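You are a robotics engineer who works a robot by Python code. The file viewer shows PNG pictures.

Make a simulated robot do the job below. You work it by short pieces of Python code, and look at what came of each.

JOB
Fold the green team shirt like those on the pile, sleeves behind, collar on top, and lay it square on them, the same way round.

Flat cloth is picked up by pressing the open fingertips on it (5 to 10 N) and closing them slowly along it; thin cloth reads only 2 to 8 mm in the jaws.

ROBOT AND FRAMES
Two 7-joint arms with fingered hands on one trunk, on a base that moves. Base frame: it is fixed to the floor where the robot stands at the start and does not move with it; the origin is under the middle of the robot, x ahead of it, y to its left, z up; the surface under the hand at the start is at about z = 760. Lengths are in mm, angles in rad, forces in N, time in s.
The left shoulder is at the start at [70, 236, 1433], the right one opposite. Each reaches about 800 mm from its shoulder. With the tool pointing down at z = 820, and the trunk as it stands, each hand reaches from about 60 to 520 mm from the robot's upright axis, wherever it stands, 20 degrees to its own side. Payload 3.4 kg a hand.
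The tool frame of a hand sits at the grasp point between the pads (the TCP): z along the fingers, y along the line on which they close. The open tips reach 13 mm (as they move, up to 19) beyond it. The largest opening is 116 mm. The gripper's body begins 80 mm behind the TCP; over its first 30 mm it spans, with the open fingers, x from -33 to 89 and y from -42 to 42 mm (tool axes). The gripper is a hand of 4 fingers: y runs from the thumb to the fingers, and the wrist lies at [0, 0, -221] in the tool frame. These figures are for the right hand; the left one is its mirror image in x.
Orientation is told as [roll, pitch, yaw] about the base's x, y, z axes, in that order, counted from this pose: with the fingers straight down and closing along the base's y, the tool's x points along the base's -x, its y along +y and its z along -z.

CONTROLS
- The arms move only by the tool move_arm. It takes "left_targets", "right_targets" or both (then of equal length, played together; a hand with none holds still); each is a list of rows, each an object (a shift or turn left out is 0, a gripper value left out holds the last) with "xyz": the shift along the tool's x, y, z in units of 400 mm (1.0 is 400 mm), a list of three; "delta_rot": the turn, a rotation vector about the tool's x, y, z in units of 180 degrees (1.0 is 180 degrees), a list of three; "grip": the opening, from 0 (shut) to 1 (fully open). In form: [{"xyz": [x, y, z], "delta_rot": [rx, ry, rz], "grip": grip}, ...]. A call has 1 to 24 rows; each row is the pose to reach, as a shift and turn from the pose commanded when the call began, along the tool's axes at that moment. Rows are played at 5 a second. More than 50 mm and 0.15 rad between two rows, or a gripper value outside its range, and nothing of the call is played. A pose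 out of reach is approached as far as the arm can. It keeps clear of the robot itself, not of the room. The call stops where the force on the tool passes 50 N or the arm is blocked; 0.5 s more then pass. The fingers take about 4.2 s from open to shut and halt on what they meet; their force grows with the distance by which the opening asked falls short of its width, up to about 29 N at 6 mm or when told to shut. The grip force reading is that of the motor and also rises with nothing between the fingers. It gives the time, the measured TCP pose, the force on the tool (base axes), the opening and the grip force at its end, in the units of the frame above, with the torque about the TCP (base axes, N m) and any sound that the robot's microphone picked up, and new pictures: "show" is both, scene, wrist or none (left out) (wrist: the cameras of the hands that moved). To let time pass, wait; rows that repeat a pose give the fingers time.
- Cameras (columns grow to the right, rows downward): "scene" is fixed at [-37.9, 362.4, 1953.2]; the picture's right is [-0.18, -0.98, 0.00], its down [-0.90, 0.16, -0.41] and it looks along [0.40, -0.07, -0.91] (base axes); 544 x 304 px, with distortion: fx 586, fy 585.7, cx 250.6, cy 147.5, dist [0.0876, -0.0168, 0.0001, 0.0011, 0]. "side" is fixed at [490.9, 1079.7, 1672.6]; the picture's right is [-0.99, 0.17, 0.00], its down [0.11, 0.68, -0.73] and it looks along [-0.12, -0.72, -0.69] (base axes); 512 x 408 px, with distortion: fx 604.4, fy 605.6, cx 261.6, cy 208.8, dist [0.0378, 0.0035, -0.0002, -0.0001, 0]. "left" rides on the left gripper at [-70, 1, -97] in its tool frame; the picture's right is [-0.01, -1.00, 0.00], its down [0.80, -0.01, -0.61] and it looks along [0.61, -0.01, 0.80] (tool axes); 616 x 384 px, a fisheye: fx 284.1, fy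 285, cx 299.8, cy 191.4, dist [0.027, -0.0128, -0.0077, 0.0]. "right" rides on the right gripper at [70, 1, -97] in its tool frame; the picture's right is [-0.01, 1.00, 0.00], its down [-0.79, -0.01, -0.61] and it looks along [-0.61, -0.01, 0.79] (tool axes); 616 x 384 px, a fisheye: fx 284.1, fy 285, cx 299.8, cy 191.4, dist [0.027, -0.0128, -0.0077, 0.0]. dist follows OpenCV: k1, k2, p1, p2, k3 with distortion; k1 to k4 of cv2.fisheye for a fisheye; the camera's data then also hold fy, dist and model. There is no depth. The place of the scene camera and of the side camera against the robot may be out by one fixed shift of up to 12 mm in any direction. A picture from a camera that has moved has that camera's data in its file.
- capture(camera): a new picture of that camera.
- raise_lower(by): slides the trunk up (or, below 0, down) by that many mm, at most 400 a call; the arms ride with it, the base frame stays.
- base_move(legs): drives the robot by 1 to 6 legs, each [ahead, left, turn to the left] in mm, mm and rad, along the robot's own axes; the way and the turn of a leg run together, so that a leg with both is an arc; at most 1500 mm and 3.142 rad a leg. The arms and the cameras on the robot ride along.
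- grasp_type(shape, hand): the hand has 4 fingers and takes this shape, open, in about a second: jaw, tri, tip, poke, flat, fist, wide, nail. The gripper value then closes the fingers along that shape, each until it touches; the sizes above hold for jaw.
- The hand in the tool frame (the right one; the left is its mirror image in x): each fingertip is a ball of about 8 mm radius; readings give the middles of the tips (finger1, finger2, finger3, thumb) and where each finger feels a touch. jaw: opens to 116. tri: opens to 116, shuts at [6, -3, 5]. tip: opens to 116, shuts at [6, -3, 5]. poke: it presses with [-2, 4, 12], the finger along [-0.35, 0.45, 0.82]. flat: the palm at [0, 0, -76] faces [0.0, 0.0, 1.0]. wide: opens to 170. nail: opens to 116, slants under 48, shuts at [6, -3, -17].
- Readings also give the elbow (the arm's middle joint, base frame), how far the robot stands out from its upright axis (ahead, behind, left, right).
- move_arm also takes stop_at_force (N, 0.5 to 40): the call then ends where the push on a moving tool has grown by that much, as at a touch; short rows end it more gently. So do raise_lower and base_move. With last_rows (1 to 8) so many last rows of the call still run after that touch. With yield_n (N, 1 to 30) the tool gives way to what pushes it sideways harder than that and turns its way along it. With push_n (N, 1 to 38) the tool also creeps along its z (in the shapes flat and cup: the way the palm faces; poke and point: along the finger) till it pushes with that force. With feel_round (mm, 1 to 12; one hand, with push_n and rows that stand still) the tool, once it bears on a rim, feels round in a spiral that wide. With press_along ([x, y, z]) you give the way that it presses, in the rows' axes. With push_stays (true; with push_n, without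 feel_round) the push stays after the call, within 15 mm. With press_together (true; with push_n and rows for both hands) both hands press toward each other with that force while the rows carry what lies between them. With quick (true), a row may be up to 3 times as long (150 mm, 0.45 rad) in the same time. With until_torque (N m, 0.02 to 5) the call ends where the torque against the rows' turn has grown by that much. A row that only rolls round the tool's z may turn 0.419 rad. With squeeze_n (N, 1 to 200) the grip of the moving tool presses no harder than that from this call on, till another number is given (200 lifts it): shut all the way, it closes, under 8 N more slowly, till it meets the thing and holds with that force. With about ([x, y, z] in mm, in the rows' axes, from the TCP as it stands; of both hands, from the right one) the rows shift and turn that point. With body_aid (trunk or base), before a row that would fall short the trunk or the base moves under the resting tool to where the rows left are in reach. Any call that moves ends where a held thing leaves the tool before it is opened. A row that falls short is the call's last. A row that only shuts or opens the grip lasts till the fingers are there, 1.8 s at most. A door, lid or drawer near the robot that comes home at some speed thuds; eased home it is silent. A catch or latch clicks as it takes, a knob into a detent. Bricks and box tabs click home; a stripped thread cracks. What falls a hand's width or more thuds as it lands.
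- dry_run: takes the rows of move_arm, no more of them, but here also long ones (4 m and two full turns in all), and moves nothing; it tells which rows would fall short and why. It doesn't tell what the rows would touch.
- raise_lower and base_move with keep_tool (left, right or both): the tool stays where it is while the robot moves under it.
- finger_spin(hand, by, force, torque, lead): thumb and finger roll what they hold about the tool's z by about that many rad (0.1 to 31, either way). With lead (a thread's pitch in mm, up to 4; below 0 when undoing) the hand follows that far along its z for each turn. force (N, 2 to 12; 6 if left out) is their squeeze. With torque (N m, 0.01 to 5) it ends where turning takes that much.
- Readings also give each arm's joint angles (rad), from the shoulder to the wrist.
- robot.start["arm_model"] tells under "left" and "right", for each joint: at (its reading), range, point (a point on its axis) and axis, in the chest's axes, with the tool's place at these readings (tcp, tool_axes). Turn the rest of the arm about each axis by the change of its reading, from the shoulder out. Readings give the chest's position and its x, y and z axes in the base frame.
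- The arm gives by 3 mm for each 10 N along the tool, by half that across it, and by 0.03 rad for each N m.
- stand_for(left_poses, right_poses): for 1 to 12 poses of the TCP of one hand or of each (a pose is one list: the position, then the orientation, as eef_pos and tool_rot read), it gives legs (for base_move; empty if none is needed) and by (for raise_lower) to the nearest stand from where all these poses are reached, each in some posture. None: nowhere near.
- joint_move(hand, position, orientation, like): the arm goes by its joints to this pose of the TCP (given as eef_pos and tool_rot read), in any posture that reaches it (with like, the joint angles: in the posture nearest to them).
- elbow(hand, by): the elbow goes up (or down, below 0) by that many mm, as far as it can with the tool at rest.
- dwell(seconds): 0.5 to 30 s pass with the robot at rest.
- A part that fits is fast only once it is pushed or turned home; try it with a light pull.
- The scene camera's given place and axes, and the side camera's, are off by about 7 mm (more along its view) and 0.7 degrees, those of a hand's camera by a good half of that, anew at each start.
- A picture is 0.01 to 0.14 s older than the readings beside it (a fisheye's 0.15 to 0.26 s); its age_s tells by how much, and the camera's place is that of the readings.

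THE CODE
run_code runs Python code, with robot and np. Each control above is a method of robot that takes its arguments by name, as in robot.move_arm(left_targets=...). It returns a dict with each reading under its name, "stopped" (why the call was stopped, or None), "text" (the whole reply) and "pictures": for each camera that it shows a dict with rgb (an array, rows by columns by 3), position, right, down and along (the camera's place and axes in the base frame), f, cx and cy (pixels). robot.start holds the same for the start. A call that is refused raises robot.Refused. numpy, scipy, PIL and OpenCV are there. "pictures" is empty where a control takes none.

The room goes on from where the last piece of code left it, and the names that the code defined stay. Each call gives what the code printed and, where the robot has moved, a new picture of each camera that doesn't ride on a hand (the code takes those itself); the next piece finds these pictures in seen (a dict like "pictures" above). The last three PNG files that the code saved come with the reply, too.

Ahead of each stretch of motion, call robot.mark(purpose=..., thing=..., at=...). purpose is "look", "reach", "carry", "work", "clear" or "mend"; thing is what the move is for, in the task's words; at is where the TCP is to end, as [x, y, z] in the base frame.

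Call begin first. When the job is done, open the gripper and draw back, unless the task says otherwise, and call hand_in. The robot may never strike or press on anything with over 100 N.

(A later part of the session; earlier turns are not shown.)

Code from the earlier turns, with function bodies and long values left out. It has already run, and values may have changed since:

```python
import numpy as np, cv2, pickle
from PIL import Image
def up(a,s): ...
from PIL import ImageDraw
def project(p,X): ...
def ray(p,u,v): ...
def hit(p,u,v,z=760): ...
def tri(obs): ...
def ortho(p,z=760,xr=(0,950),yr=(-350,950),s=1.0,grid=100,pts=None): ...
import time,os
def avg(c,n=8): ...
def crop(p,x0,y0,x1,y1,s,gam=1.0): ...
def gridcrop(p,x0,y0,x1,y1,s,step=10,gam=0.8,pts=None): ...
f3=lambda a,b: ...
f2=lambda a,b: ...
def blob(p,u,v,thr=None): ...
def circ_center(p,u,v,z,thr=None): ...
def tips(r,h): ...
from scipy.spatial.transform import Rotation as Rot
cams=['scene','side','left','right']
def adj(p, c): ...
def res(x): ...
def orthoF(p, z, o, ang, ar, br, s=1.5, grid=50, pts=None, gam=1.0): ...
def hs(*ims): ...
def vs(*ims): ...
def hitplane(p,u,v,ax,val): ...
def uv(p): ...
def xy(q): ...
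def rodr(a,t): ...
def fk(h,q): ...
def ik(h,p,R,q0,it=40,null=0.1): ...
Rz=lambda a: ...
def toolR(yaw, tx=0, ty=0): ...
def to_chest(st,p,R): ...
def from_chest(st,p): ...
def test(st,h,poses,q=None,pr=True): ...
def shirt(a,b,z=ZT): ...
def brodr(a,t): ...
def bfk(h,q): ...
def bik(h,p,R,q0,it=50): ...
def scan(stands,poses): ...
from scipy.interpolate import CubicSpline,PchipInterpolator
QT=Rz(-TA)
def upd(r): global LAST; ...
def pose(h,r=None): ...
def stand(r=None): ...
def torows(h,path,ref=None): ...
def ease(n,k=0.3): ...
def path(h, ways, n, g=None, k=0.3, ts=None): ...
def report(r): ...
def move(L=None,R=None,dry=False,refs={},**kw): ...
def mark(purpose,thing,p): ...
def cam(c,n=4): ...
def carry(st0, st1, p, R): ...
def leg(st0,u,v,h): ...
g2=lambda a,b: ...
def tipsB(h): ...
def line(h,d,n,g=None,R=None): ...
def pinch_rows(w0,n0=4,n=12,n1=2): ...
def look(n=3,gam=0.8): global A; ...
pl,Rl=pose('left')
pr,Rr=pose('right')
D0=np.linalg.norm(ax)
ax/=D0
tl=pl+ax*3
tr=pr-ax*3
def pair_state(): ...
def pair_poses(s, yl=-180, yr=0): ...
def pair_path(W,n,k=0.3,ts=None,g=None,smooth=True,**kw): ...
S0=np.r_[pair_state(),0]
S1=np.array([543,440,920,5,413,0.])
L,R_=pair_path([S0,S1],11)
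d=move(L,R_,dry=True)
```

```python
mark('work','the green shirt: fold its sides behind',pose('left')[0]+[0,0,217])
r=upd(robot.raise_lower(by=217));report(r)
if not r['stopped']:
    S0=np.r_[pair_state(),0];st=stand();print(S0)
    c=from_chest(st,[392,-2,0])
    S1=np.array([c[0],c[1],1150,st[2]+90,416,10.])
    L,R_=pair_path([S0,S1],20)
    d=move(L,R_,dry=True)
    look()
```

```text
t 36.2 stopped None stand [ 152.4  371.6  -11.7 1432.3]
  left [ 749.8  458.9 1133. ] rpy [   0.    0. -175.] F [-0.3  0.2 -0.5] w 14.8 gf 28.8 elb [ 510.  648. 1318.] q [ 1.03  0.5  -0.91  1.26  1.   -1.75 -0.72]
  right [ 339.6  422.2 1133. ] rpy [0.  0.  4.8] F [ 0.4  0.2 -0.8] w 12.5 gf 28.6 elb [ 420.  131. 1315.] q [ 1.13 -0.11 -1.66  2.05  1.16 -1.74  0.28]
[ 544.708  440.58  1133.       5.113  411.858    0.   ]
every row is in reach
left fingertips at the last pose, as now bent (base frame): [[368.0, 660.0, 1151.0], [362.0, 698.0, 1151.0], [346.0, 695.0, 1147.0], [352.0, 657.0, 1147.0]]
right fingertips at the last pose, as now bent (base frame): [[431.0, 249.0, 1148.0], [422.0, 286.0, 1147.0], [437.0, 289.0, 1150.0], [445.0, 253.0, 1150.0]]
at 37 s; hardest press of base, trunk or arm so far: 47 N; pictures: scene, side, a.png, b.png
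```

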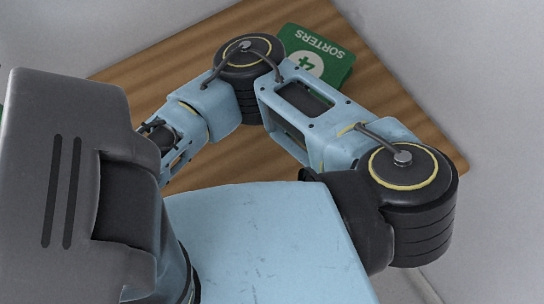

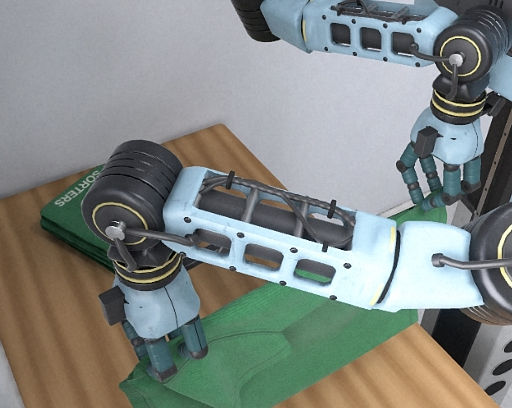

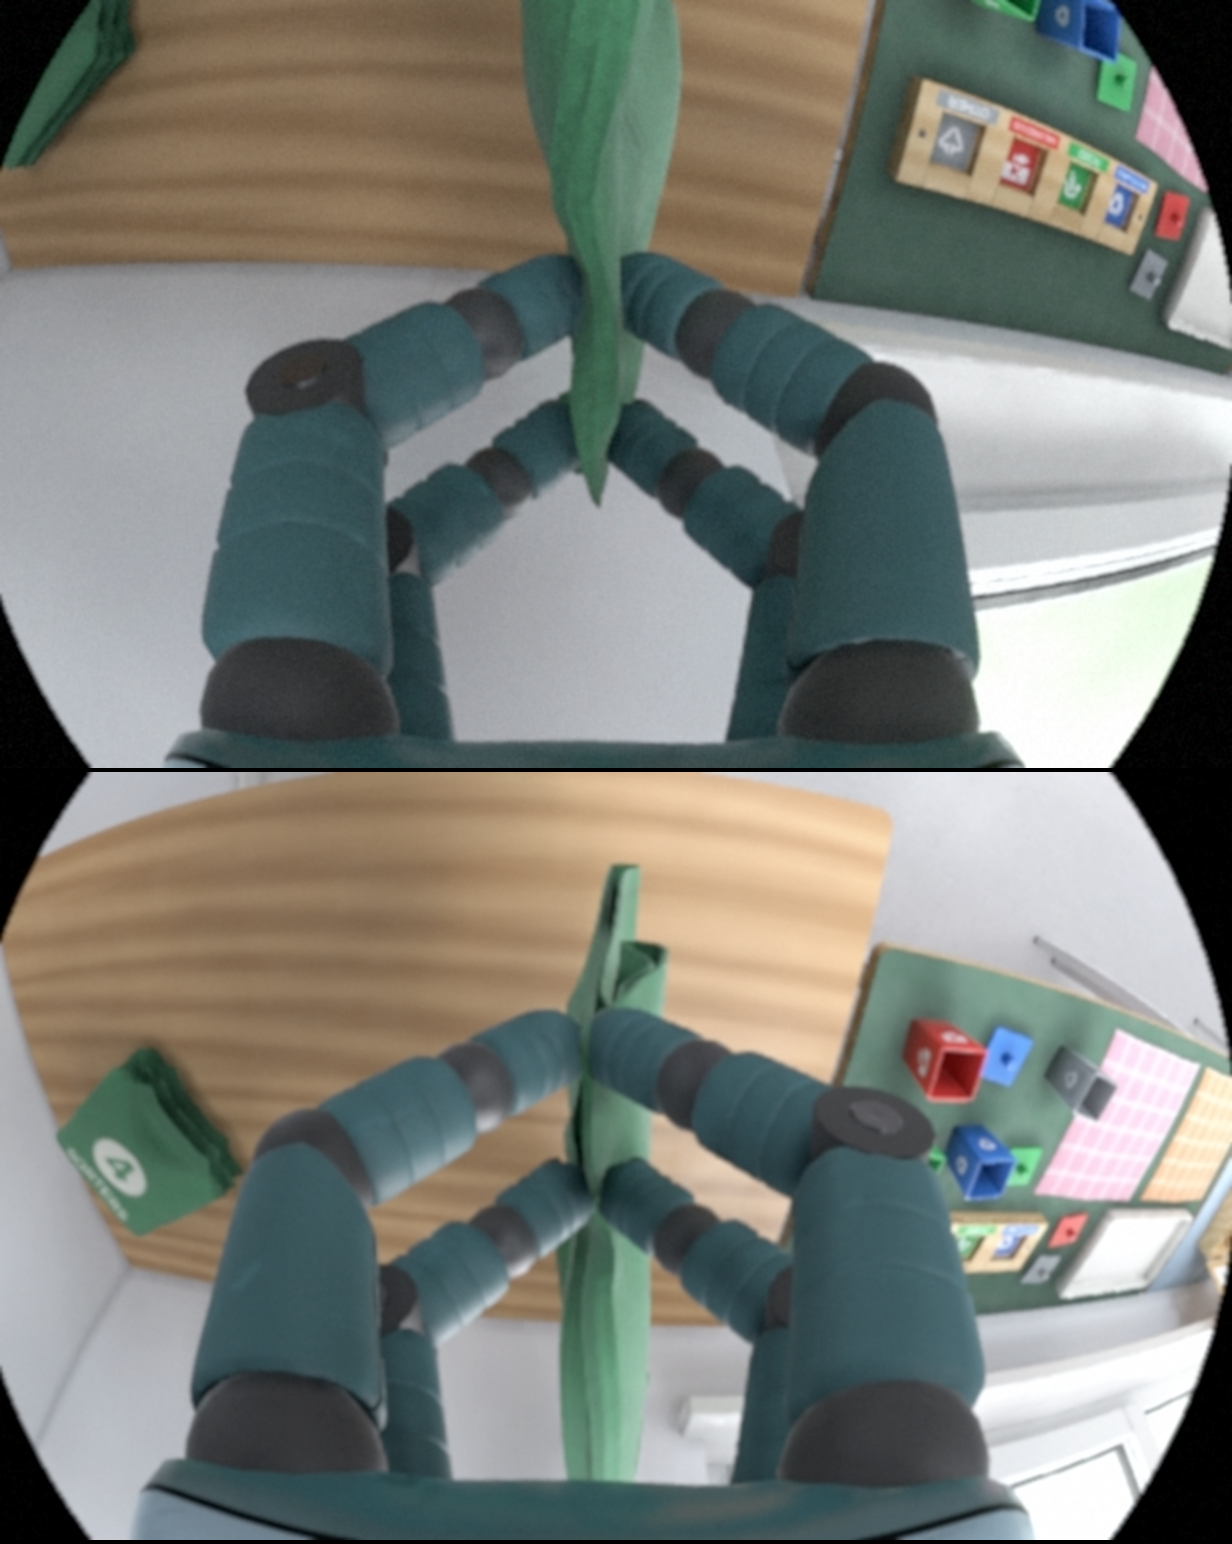

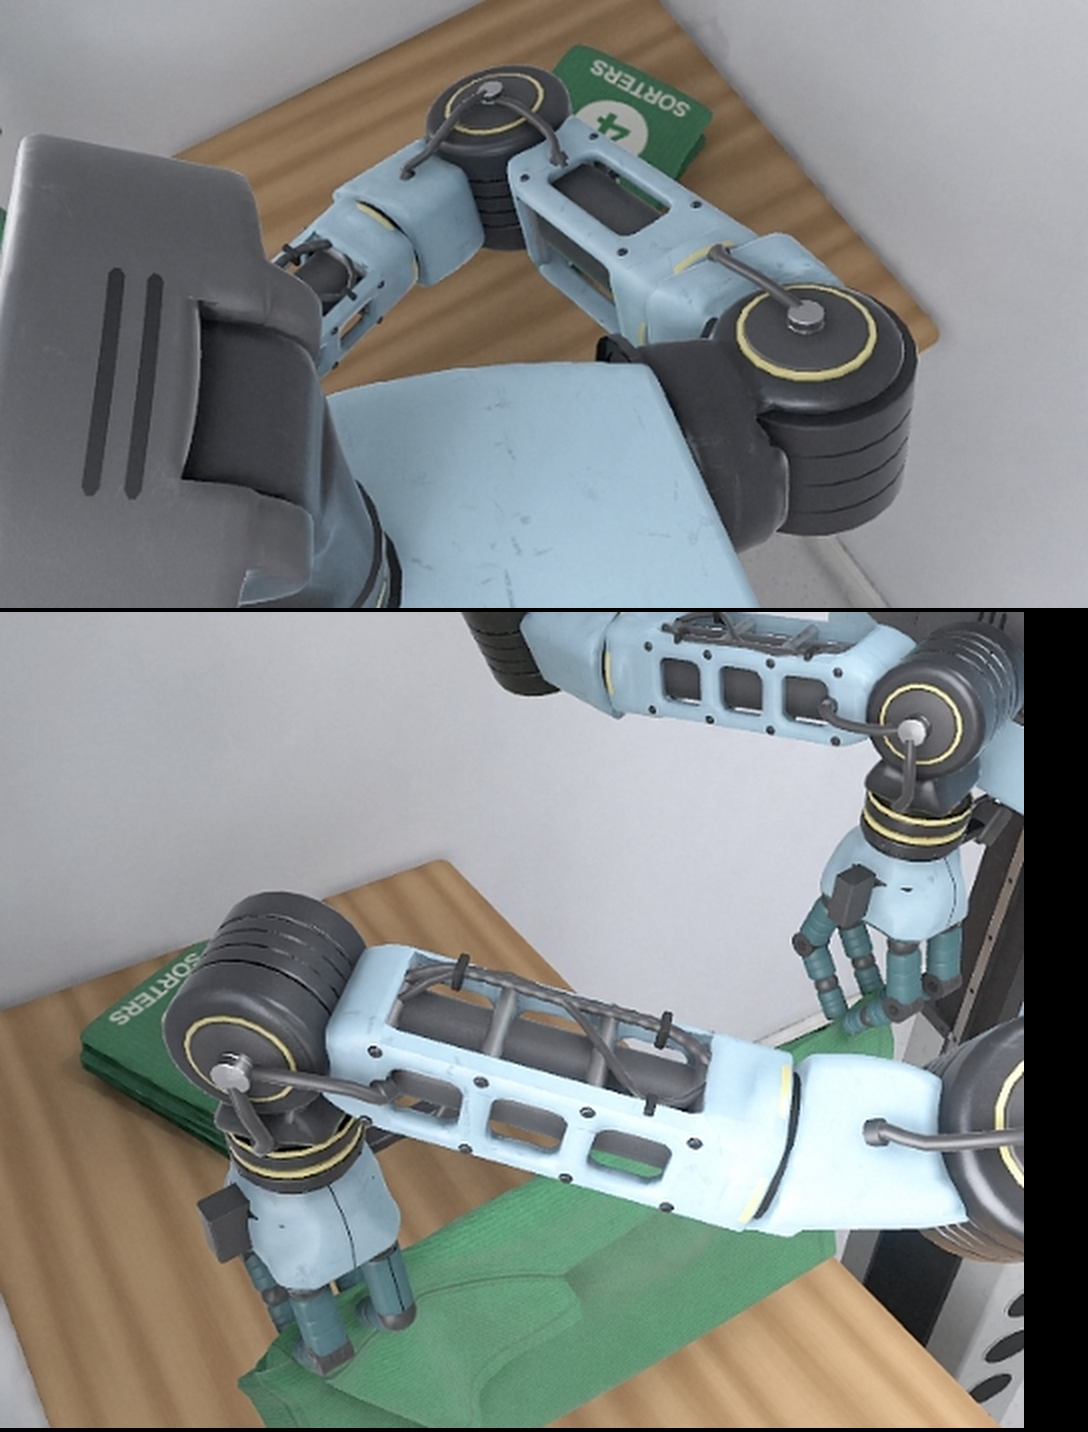

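```python
mark('work','the green shirt: fold its sides behind',[378,500,1150])
r=move(L,R_)
if not r['stopped']:
    lg=leg(stand(),-22,292,0);print(lg)
    r=upd(robot.base_move(legs=[lg]));report(r)
    print(pair_state())
    look()
```

```text
t 41.2 stopped None stand [ 152.4  371.6  -11.7 1432. ]
  left [ 585.4  493.9 1151.5] rpy [   9.7    0.  -101.8] F [ 1.3 -0.4  0.5] w 14.8 gf 29.0 elb [ 418.  764. 1286.] q [ 0.52  0.91 -0.66  2.27  0.96 -1.8   0.96]
  right [ 502.4   86.7 1150.3] rpy [-9.6  0.3 78.3] F [ 0.4 -0.3 -0.3] w 11.0 gf 29.4 elb [ 266. -134. 1413.] q [ 1.46  1.11 -1.68  2.26  1.24 -1.38 -1.96]
[-165.62323967823244, -97.16405842892271, 0.2049724354387525]
t 44.1 stopped None stand [ -22.9  290.3   -0.5 1432. ]
  left [ 379.3  500.  1151.1] rpy [  9.6   0.  -90.3] F [0.8 0.1 0.1] w 14.8 gf 28.8 elb [ 159.  732. 1285.] q [ 0.52  0.91 -0.66  2.27  0.96 -1.8   0.96]
  right [ 378.9   85.2 1149.8] rpy [-9.7 -0.1 90.2] F [ 0.2 -0.2  0.1] w 11.0 gf 29.2 elb [ 190. -179. 1413.] q [ 1.46  1.11 -1.68  2.26  1.24 -1.37 -1.96]
[ 379.111  292.588 1150.45    89.94   414.845]
at 46 s; hardest press of base, trunk or arm so far: 47 N; pictures: scene, side, a.png, b.png
```

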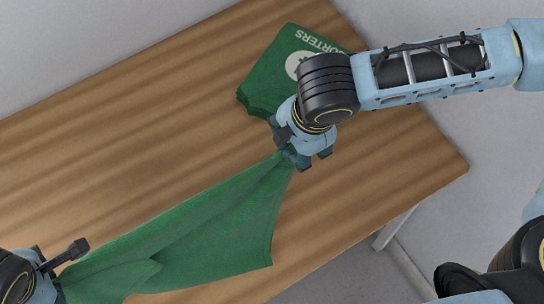

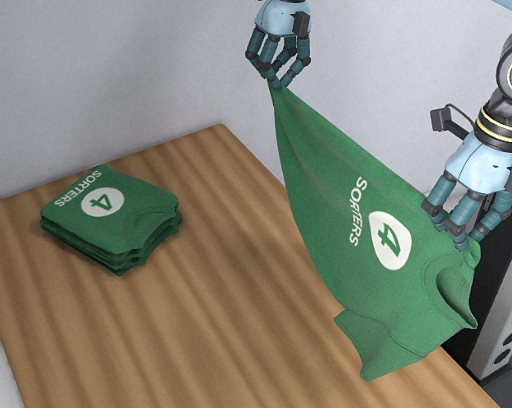

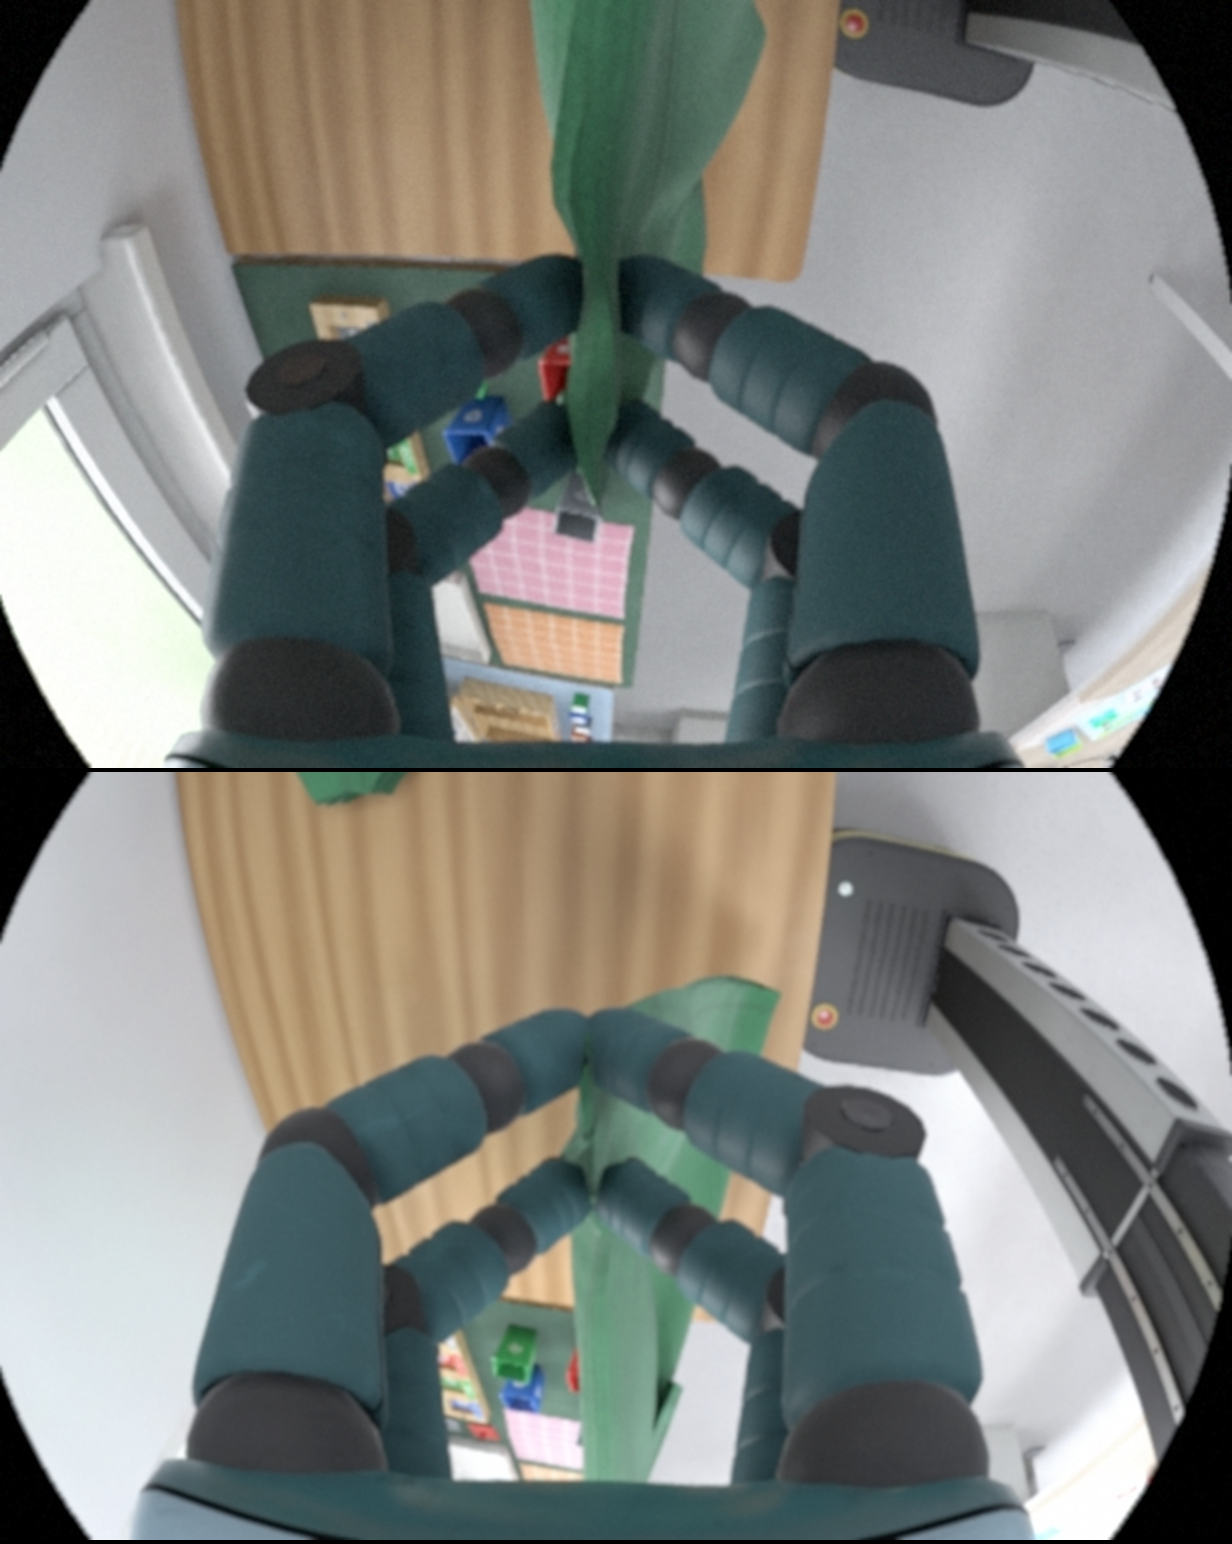

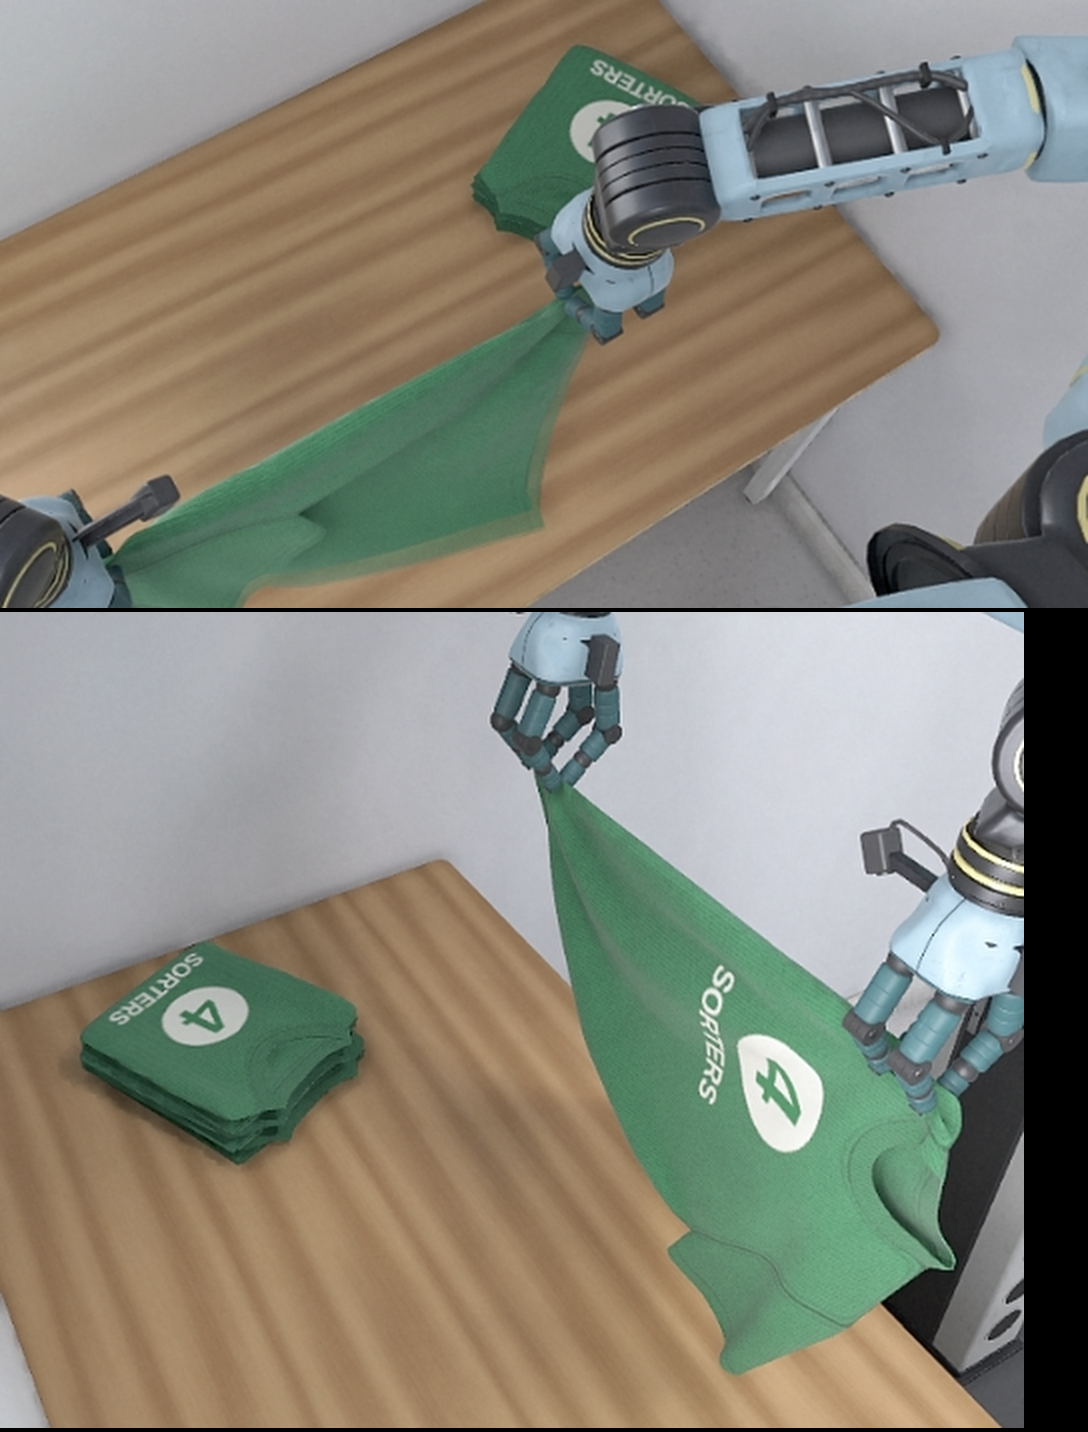

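```python
time.sleep(3)
A={c:cam(c,4) for c in cams}
Image.fromarray(crop(A['right'],220,85,420,384,4,0.8)).save('a.png')
Image.fromarray(crop(A['scene'],20,110,340,304,5,0.7)).save('b.png')
Image.fromarray(crop(A['side'],230,40,500,400,4,0.8)).save('c.png')
```

```text
at 46 s; hardest press of base, trunk or arm so far: 47 N; pictures: a.png, b.png, c.png
```

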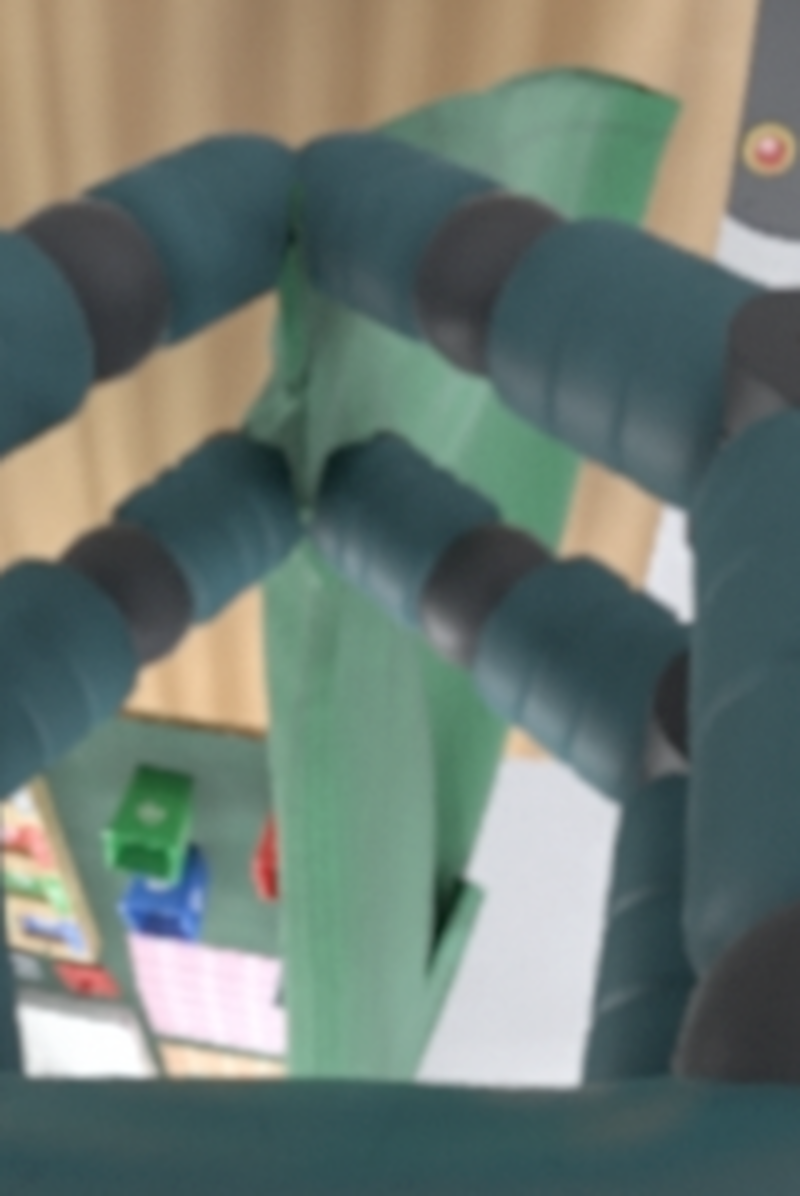

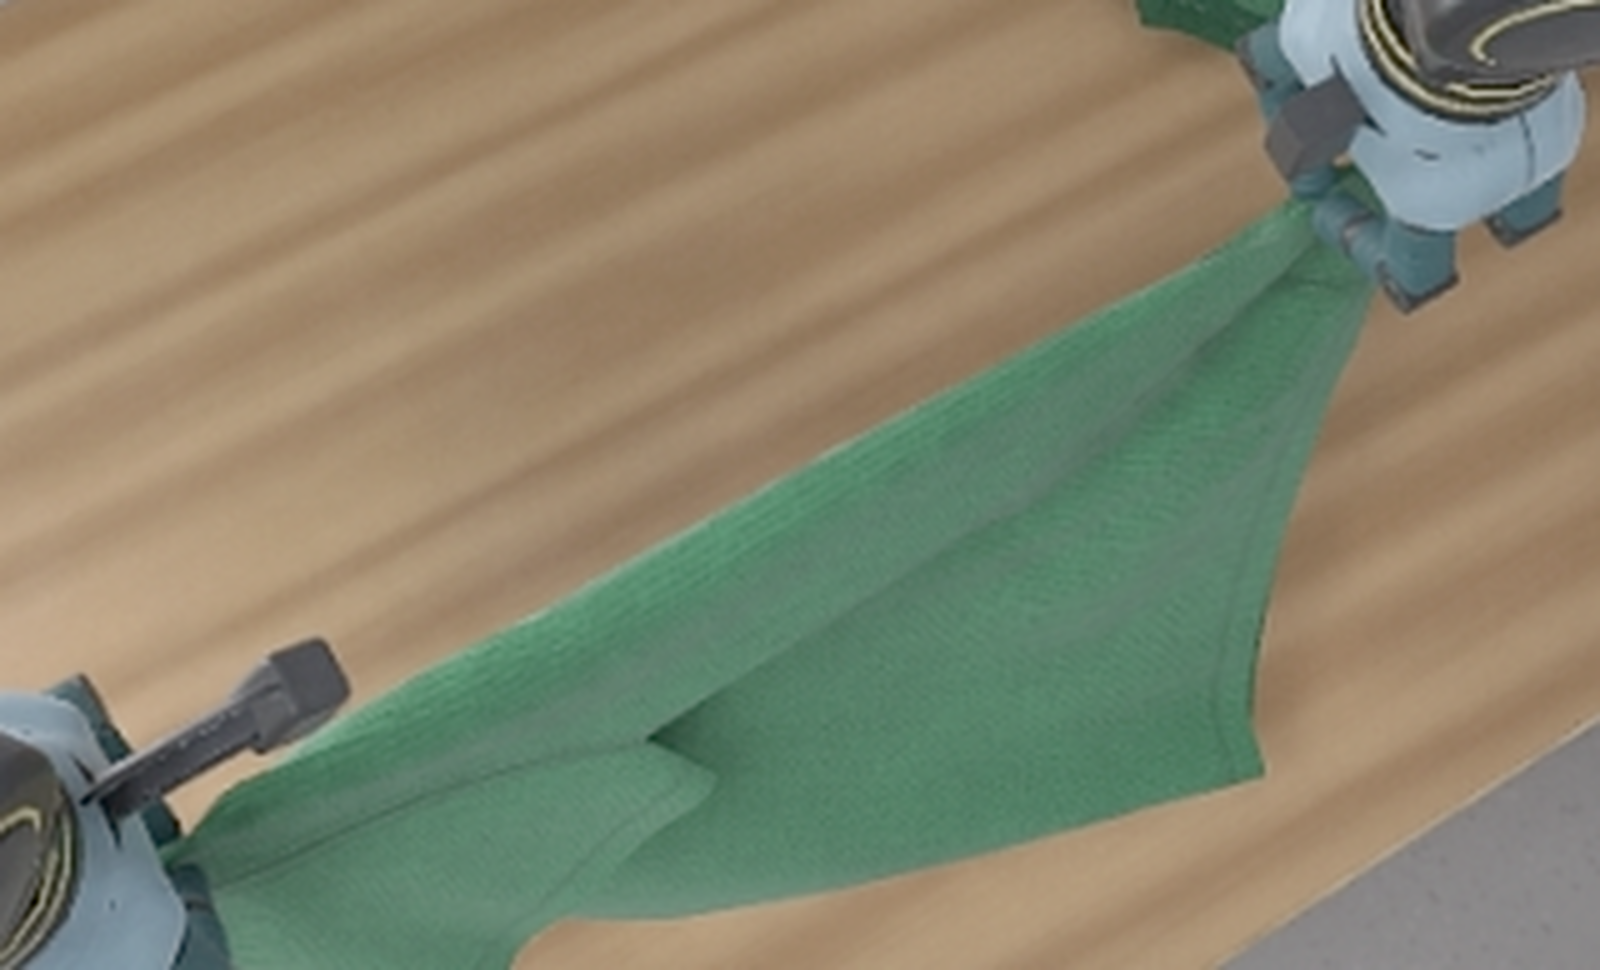

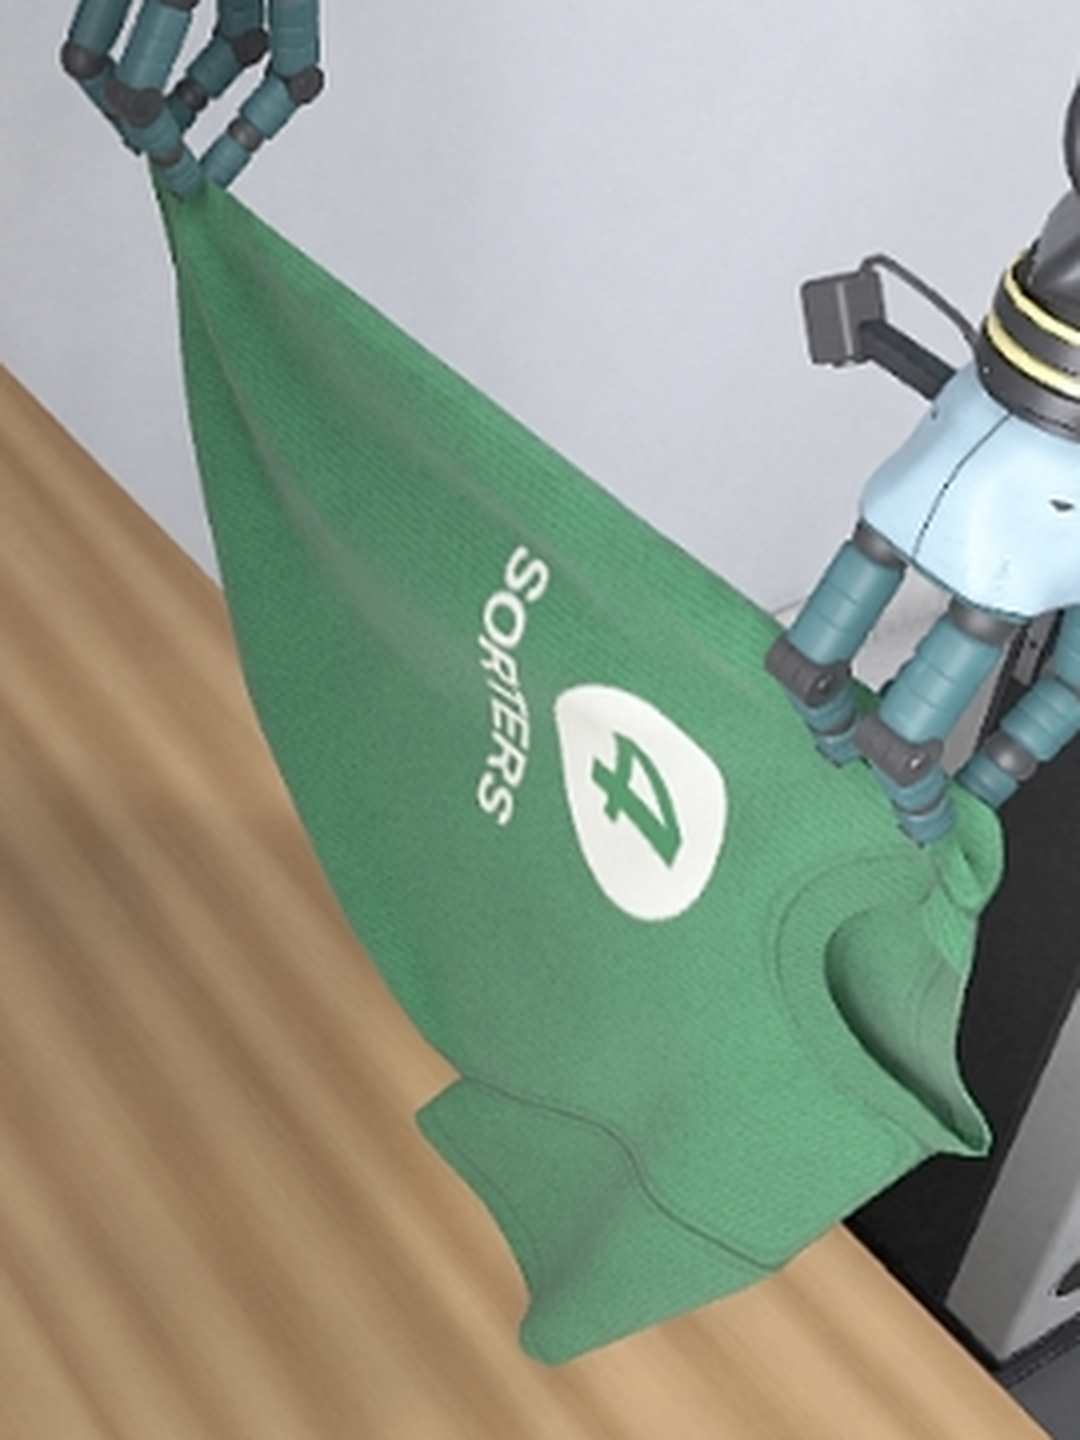

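```python
def cp(x0,y0,s): return lambda a,b:(x0+(a+.5)/s-.5,y0+(b+.5)/s-.5)
R4=cp(220,85,4);S5=cp(20,110,5);D4=cp(230,40,4)
def T2(*o):
    X,e=tri(o);return uv(X).round(),np.round(e,1)
print('hem corner',T2((A['scene'],*S5(1264,775)),(A['right'],*R4(680,102))))
print('sleeve1 lower corner',T2((A['scene'],*S5(717,775)),(A['right'],*R4(482,888))))
def hitU(p,px,u):
    d=QT@ray(p,*px);o=QT@p['position'];return (o+d*(u-o[0])/d[0]).round()
for n,q in [('pit2',(462,1077)),('slv2 low',(415,1113)),('slv2 tip',(550,1365)),('seam2',(778,1268)),('collar2',(988,1152)),('logo',(640,800)),('S',(525,548)),('S2',(495,825)),('edge',(250,695))]:
    print(n,hitU(A['side'],D4(*q),375),hitU(A['side'],D4(*q),355))
for n,q in [('pit1',(650,738)),('crease',(1285,285)),('crease end',(1370,290)),('pit2',(545,925))]:
    print(n,hitU(A['scene'],S5(*q),365))
def orthoV(p,u,vr=(0,620),zr=(740,1200),s=1.5):
    v=np.arange(vr[1],vr[0],-1/s);z=np.arange(zr[1],zr[0],-1/s);V,Z=np.meshgrid(v,z)
    X=np.stack([np.full_like(V,u),V,Z],-1)@QT
    q=project(p,X).astype(np.float32);im=Image.fromarray(cv2.remap(p['rgb'],q[...,0],q[...,1],cv2.INTER_CUBIC));d=ImageDraw.Draw(im,'RGBA')
    for x in range(int(np.ceil(zr[0]/50))*50,zr[1],50): d.line([(0,(zr[1]-x)*s),(im.size[0],(zr[1]-x)*s)],fill=(255,255,0,55));d.text((2,(zr[1]-x)*s),str(x),fill=(255,255,0,255))
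    for x in range(int(np.ceil(vr[0]/50))*50,vr[1],50): d.line([((vr[1]-x)*s,0),((vr[1]-x)*s,im.size[1])],fill=(255,255,0,55));d.text(((vr[1]-x)*s,2),str(x),fill=(255,255,0,255))
    return im
vs(orthoV(A['side'],380),orthoV(A['scene'],368)).save('a.png')
r=robot.capture(camera='right');print(r['text'])
```

```text
hem corner (array([295., 165., 828.]), array([0.7, 0.7]))
sleeve1 lower corner (array([ 345.,  346., 1053.]), array([0.5, 0.5]))
pit2 [375. 331. 808.] [355. 311. 772.]
slv2 low [375. 305. 751.] [355. 283. 712.]
slv2 tip [375. 416. 692.] [355. 399. 651.]
seam2 [375. 511. 893.] [355. 498. 861.]
collar2 [ 375.  568. 1035.] [ 355.  558. 1008.]
logo [ 375.  398. 1043.] [ 355.  380. 1017.]
S [ 375.  319. 1105.] [ 355.  299. 1081.]
S2 [375. 327. 966.] [355. 306. 936.]
edge [375. 154. 897.] [355. 126. 864.]
pit1 [ 365.  359. 1059.]
crease [ 365.  127. 1131.]
crease end [ 365.   91. 1082.]
pit2 [365. 420. 931.]
taken
at 46 s; hardest press of base, trunk or arm so far: 47 N; pictures: a.png
```

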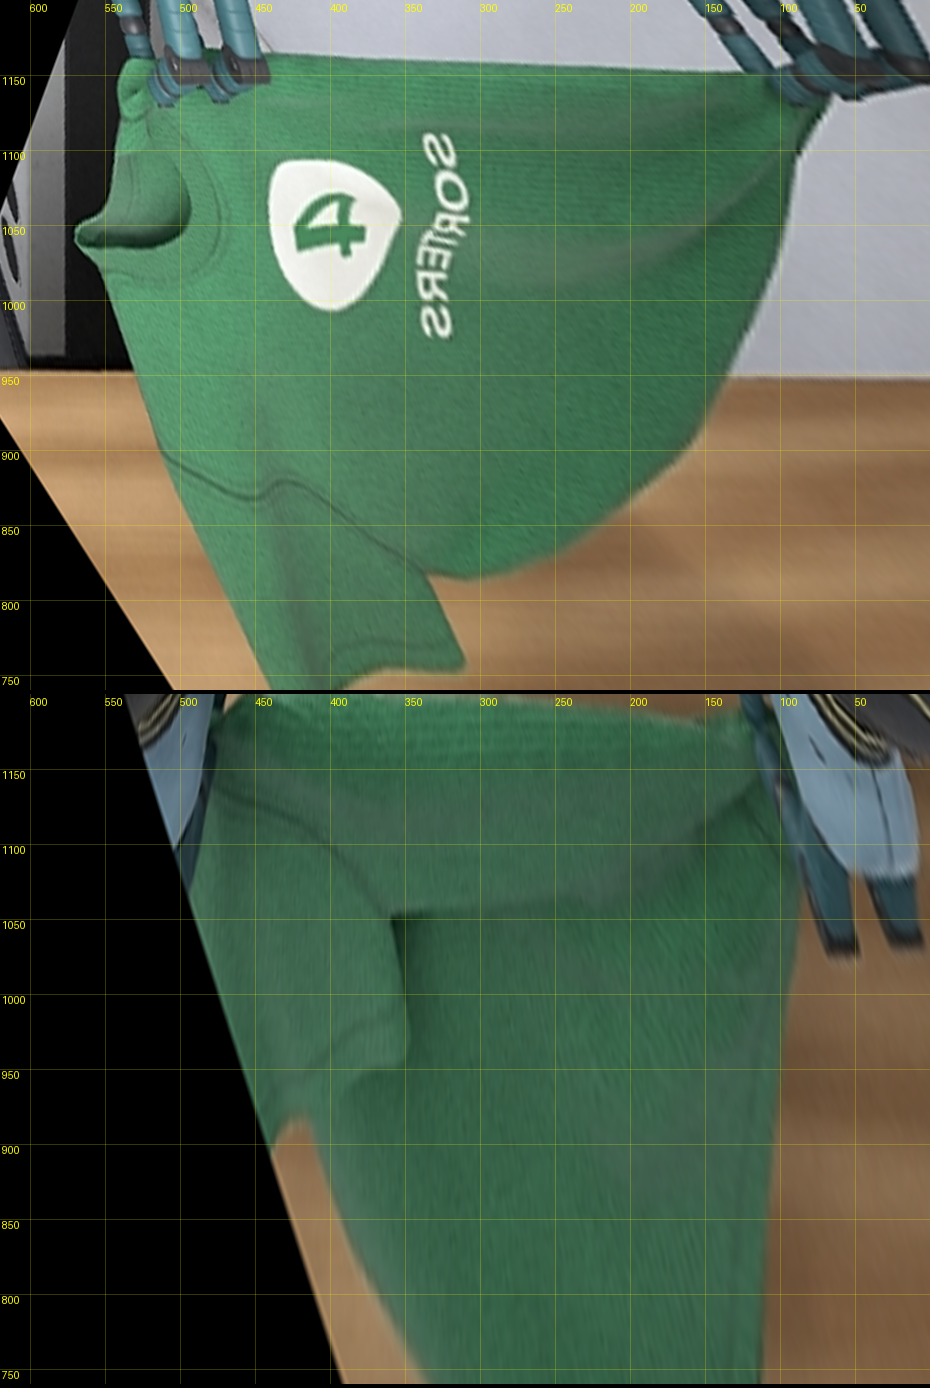

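```python
def handcam(h,p,R):
    # camera data of hand h at table-frame pose p,R
    p1,R1=pose(h);q=dict(A[h]);M=QT.T@R@R1.T@QT
    for k in('right','down','along'):q[k]=M@A[h][k]
    q['position']=xy(p)+M@(A[h]['position']-xy(p1));return q
old=handcam('right',np.array([339.6,422.2,1133.]),toolR(4.8))
print('before: hem corner',T2((old,312,47),(A['side'],417.5,321.5)))
print('now: pit2', T2((A['side'],*D4(462,1077)),(A['scene'],*S5(545,925))))
p=cam('right',12);q=cam('scene',12)
def enh(a,lo,hi): 
    g=a[...,1].astype(float);return np.repeat(np.clip((g-lo)/(hi-lo)*255,0,255).astype(np.uint8)[...,None],3,2)
Image.fromarray(enh(crop(q,200,130,320,280,8),55,140)).save('a.png')
Image.fromarray(enh(crop(p,270,95,400,260,7),40,170)).save('b.png')
```

```text
before: hem corner (array([320., 439., 860.]), array([3.4, 3.4]))
now: pit2 (array([398., 399., 881.]), array([31.4, 31.4]))
at 46 s; hardest press of base, trunk or arm so far: 47 N; pictures: a.png, b.png
```

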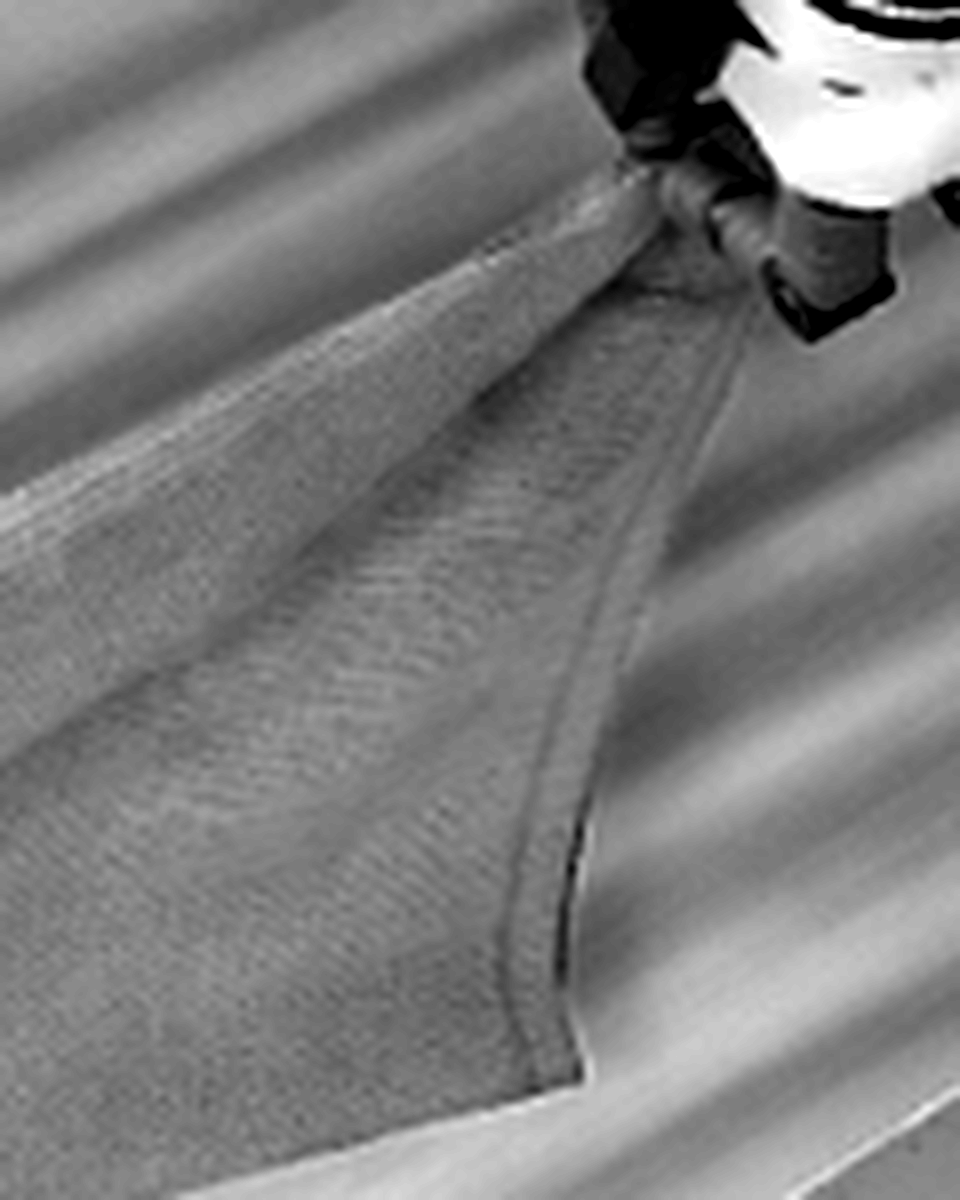

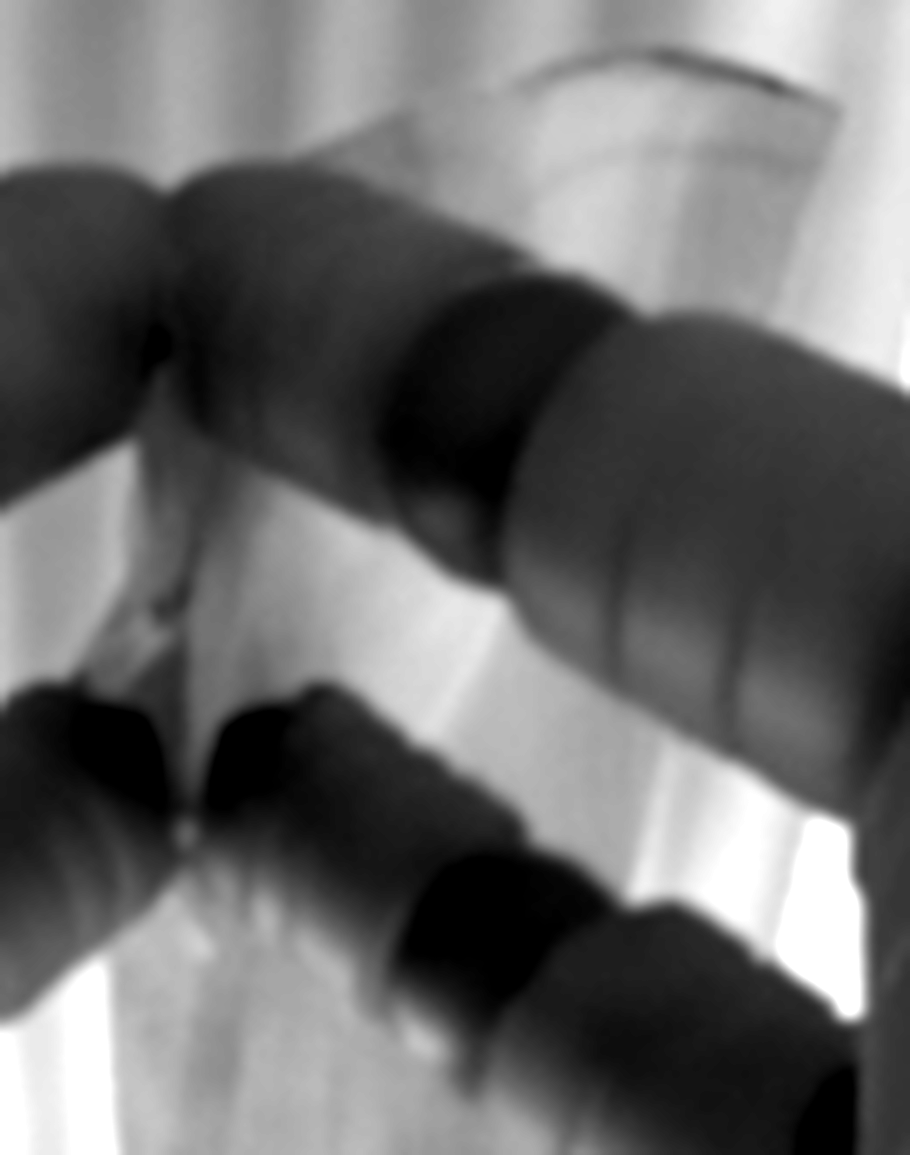

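```python
S0=np.r_[pair_state(),10];print(S0)
W=[S0,[335,305,1124,90,413,3],[420,318,1087,90,412,10],[565,320,940,90,412,22]]
L,R_=pair_path(W,24,k=0.12)
d=move(L,R_,dry=True)
if 'every row is in reach' in d['text']:
    mark('mend','the green shirt: lay it face down, left side folded on top',[705,526,785])
    r=move(L,R_)
    time.sleep(1)
    look()
```

```text
[ 379.111  292.588 1150.45    89.94   414.845   10.   ]
every row is in reach
left fingertips at the last pose, as now bent (base frame): [[339.0, 685.0, 942.0], [326.0, 720.0, 941.0], [312.0, 715.0, 935.0], [325.0, 680.0, 936.0]]
right fingertips at the last pose, as now bent (base frame): [[484.0, 298.0, 939.0], [468.0, 333.0, 936.0], [481.0, 338.0, 942.0], [493.0, 302.0, 943.0]]
t 51.6 stopped None stand [ -22.9  290.3   -0.5 1432.2]
  left [564.3 525.7 940.7] rpy [ 21.8   0.  -90.2] F [ 1.2 -0.2  0.9] w 14.4 gf 28.6 elb [ 206.  634. 1234.] q [ 0.59  0.48 -0.84  1.16  0.57 -1.01  0.52]
  right [564.2 114.3 940.8] rpy [-21.8   0.1  90.1] F [ 1.6 -0.4  0.7] w 10.3 gf 29.4 elb [ 272.  -42. 1309.] q [ 1.1   0.46 -1.76  1.11  0.96 -0.78 -2.15]
at 62 s; hardest press of base, trunk or arm so far: 47 N; pictures: scene, side, a.png, b.png
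```

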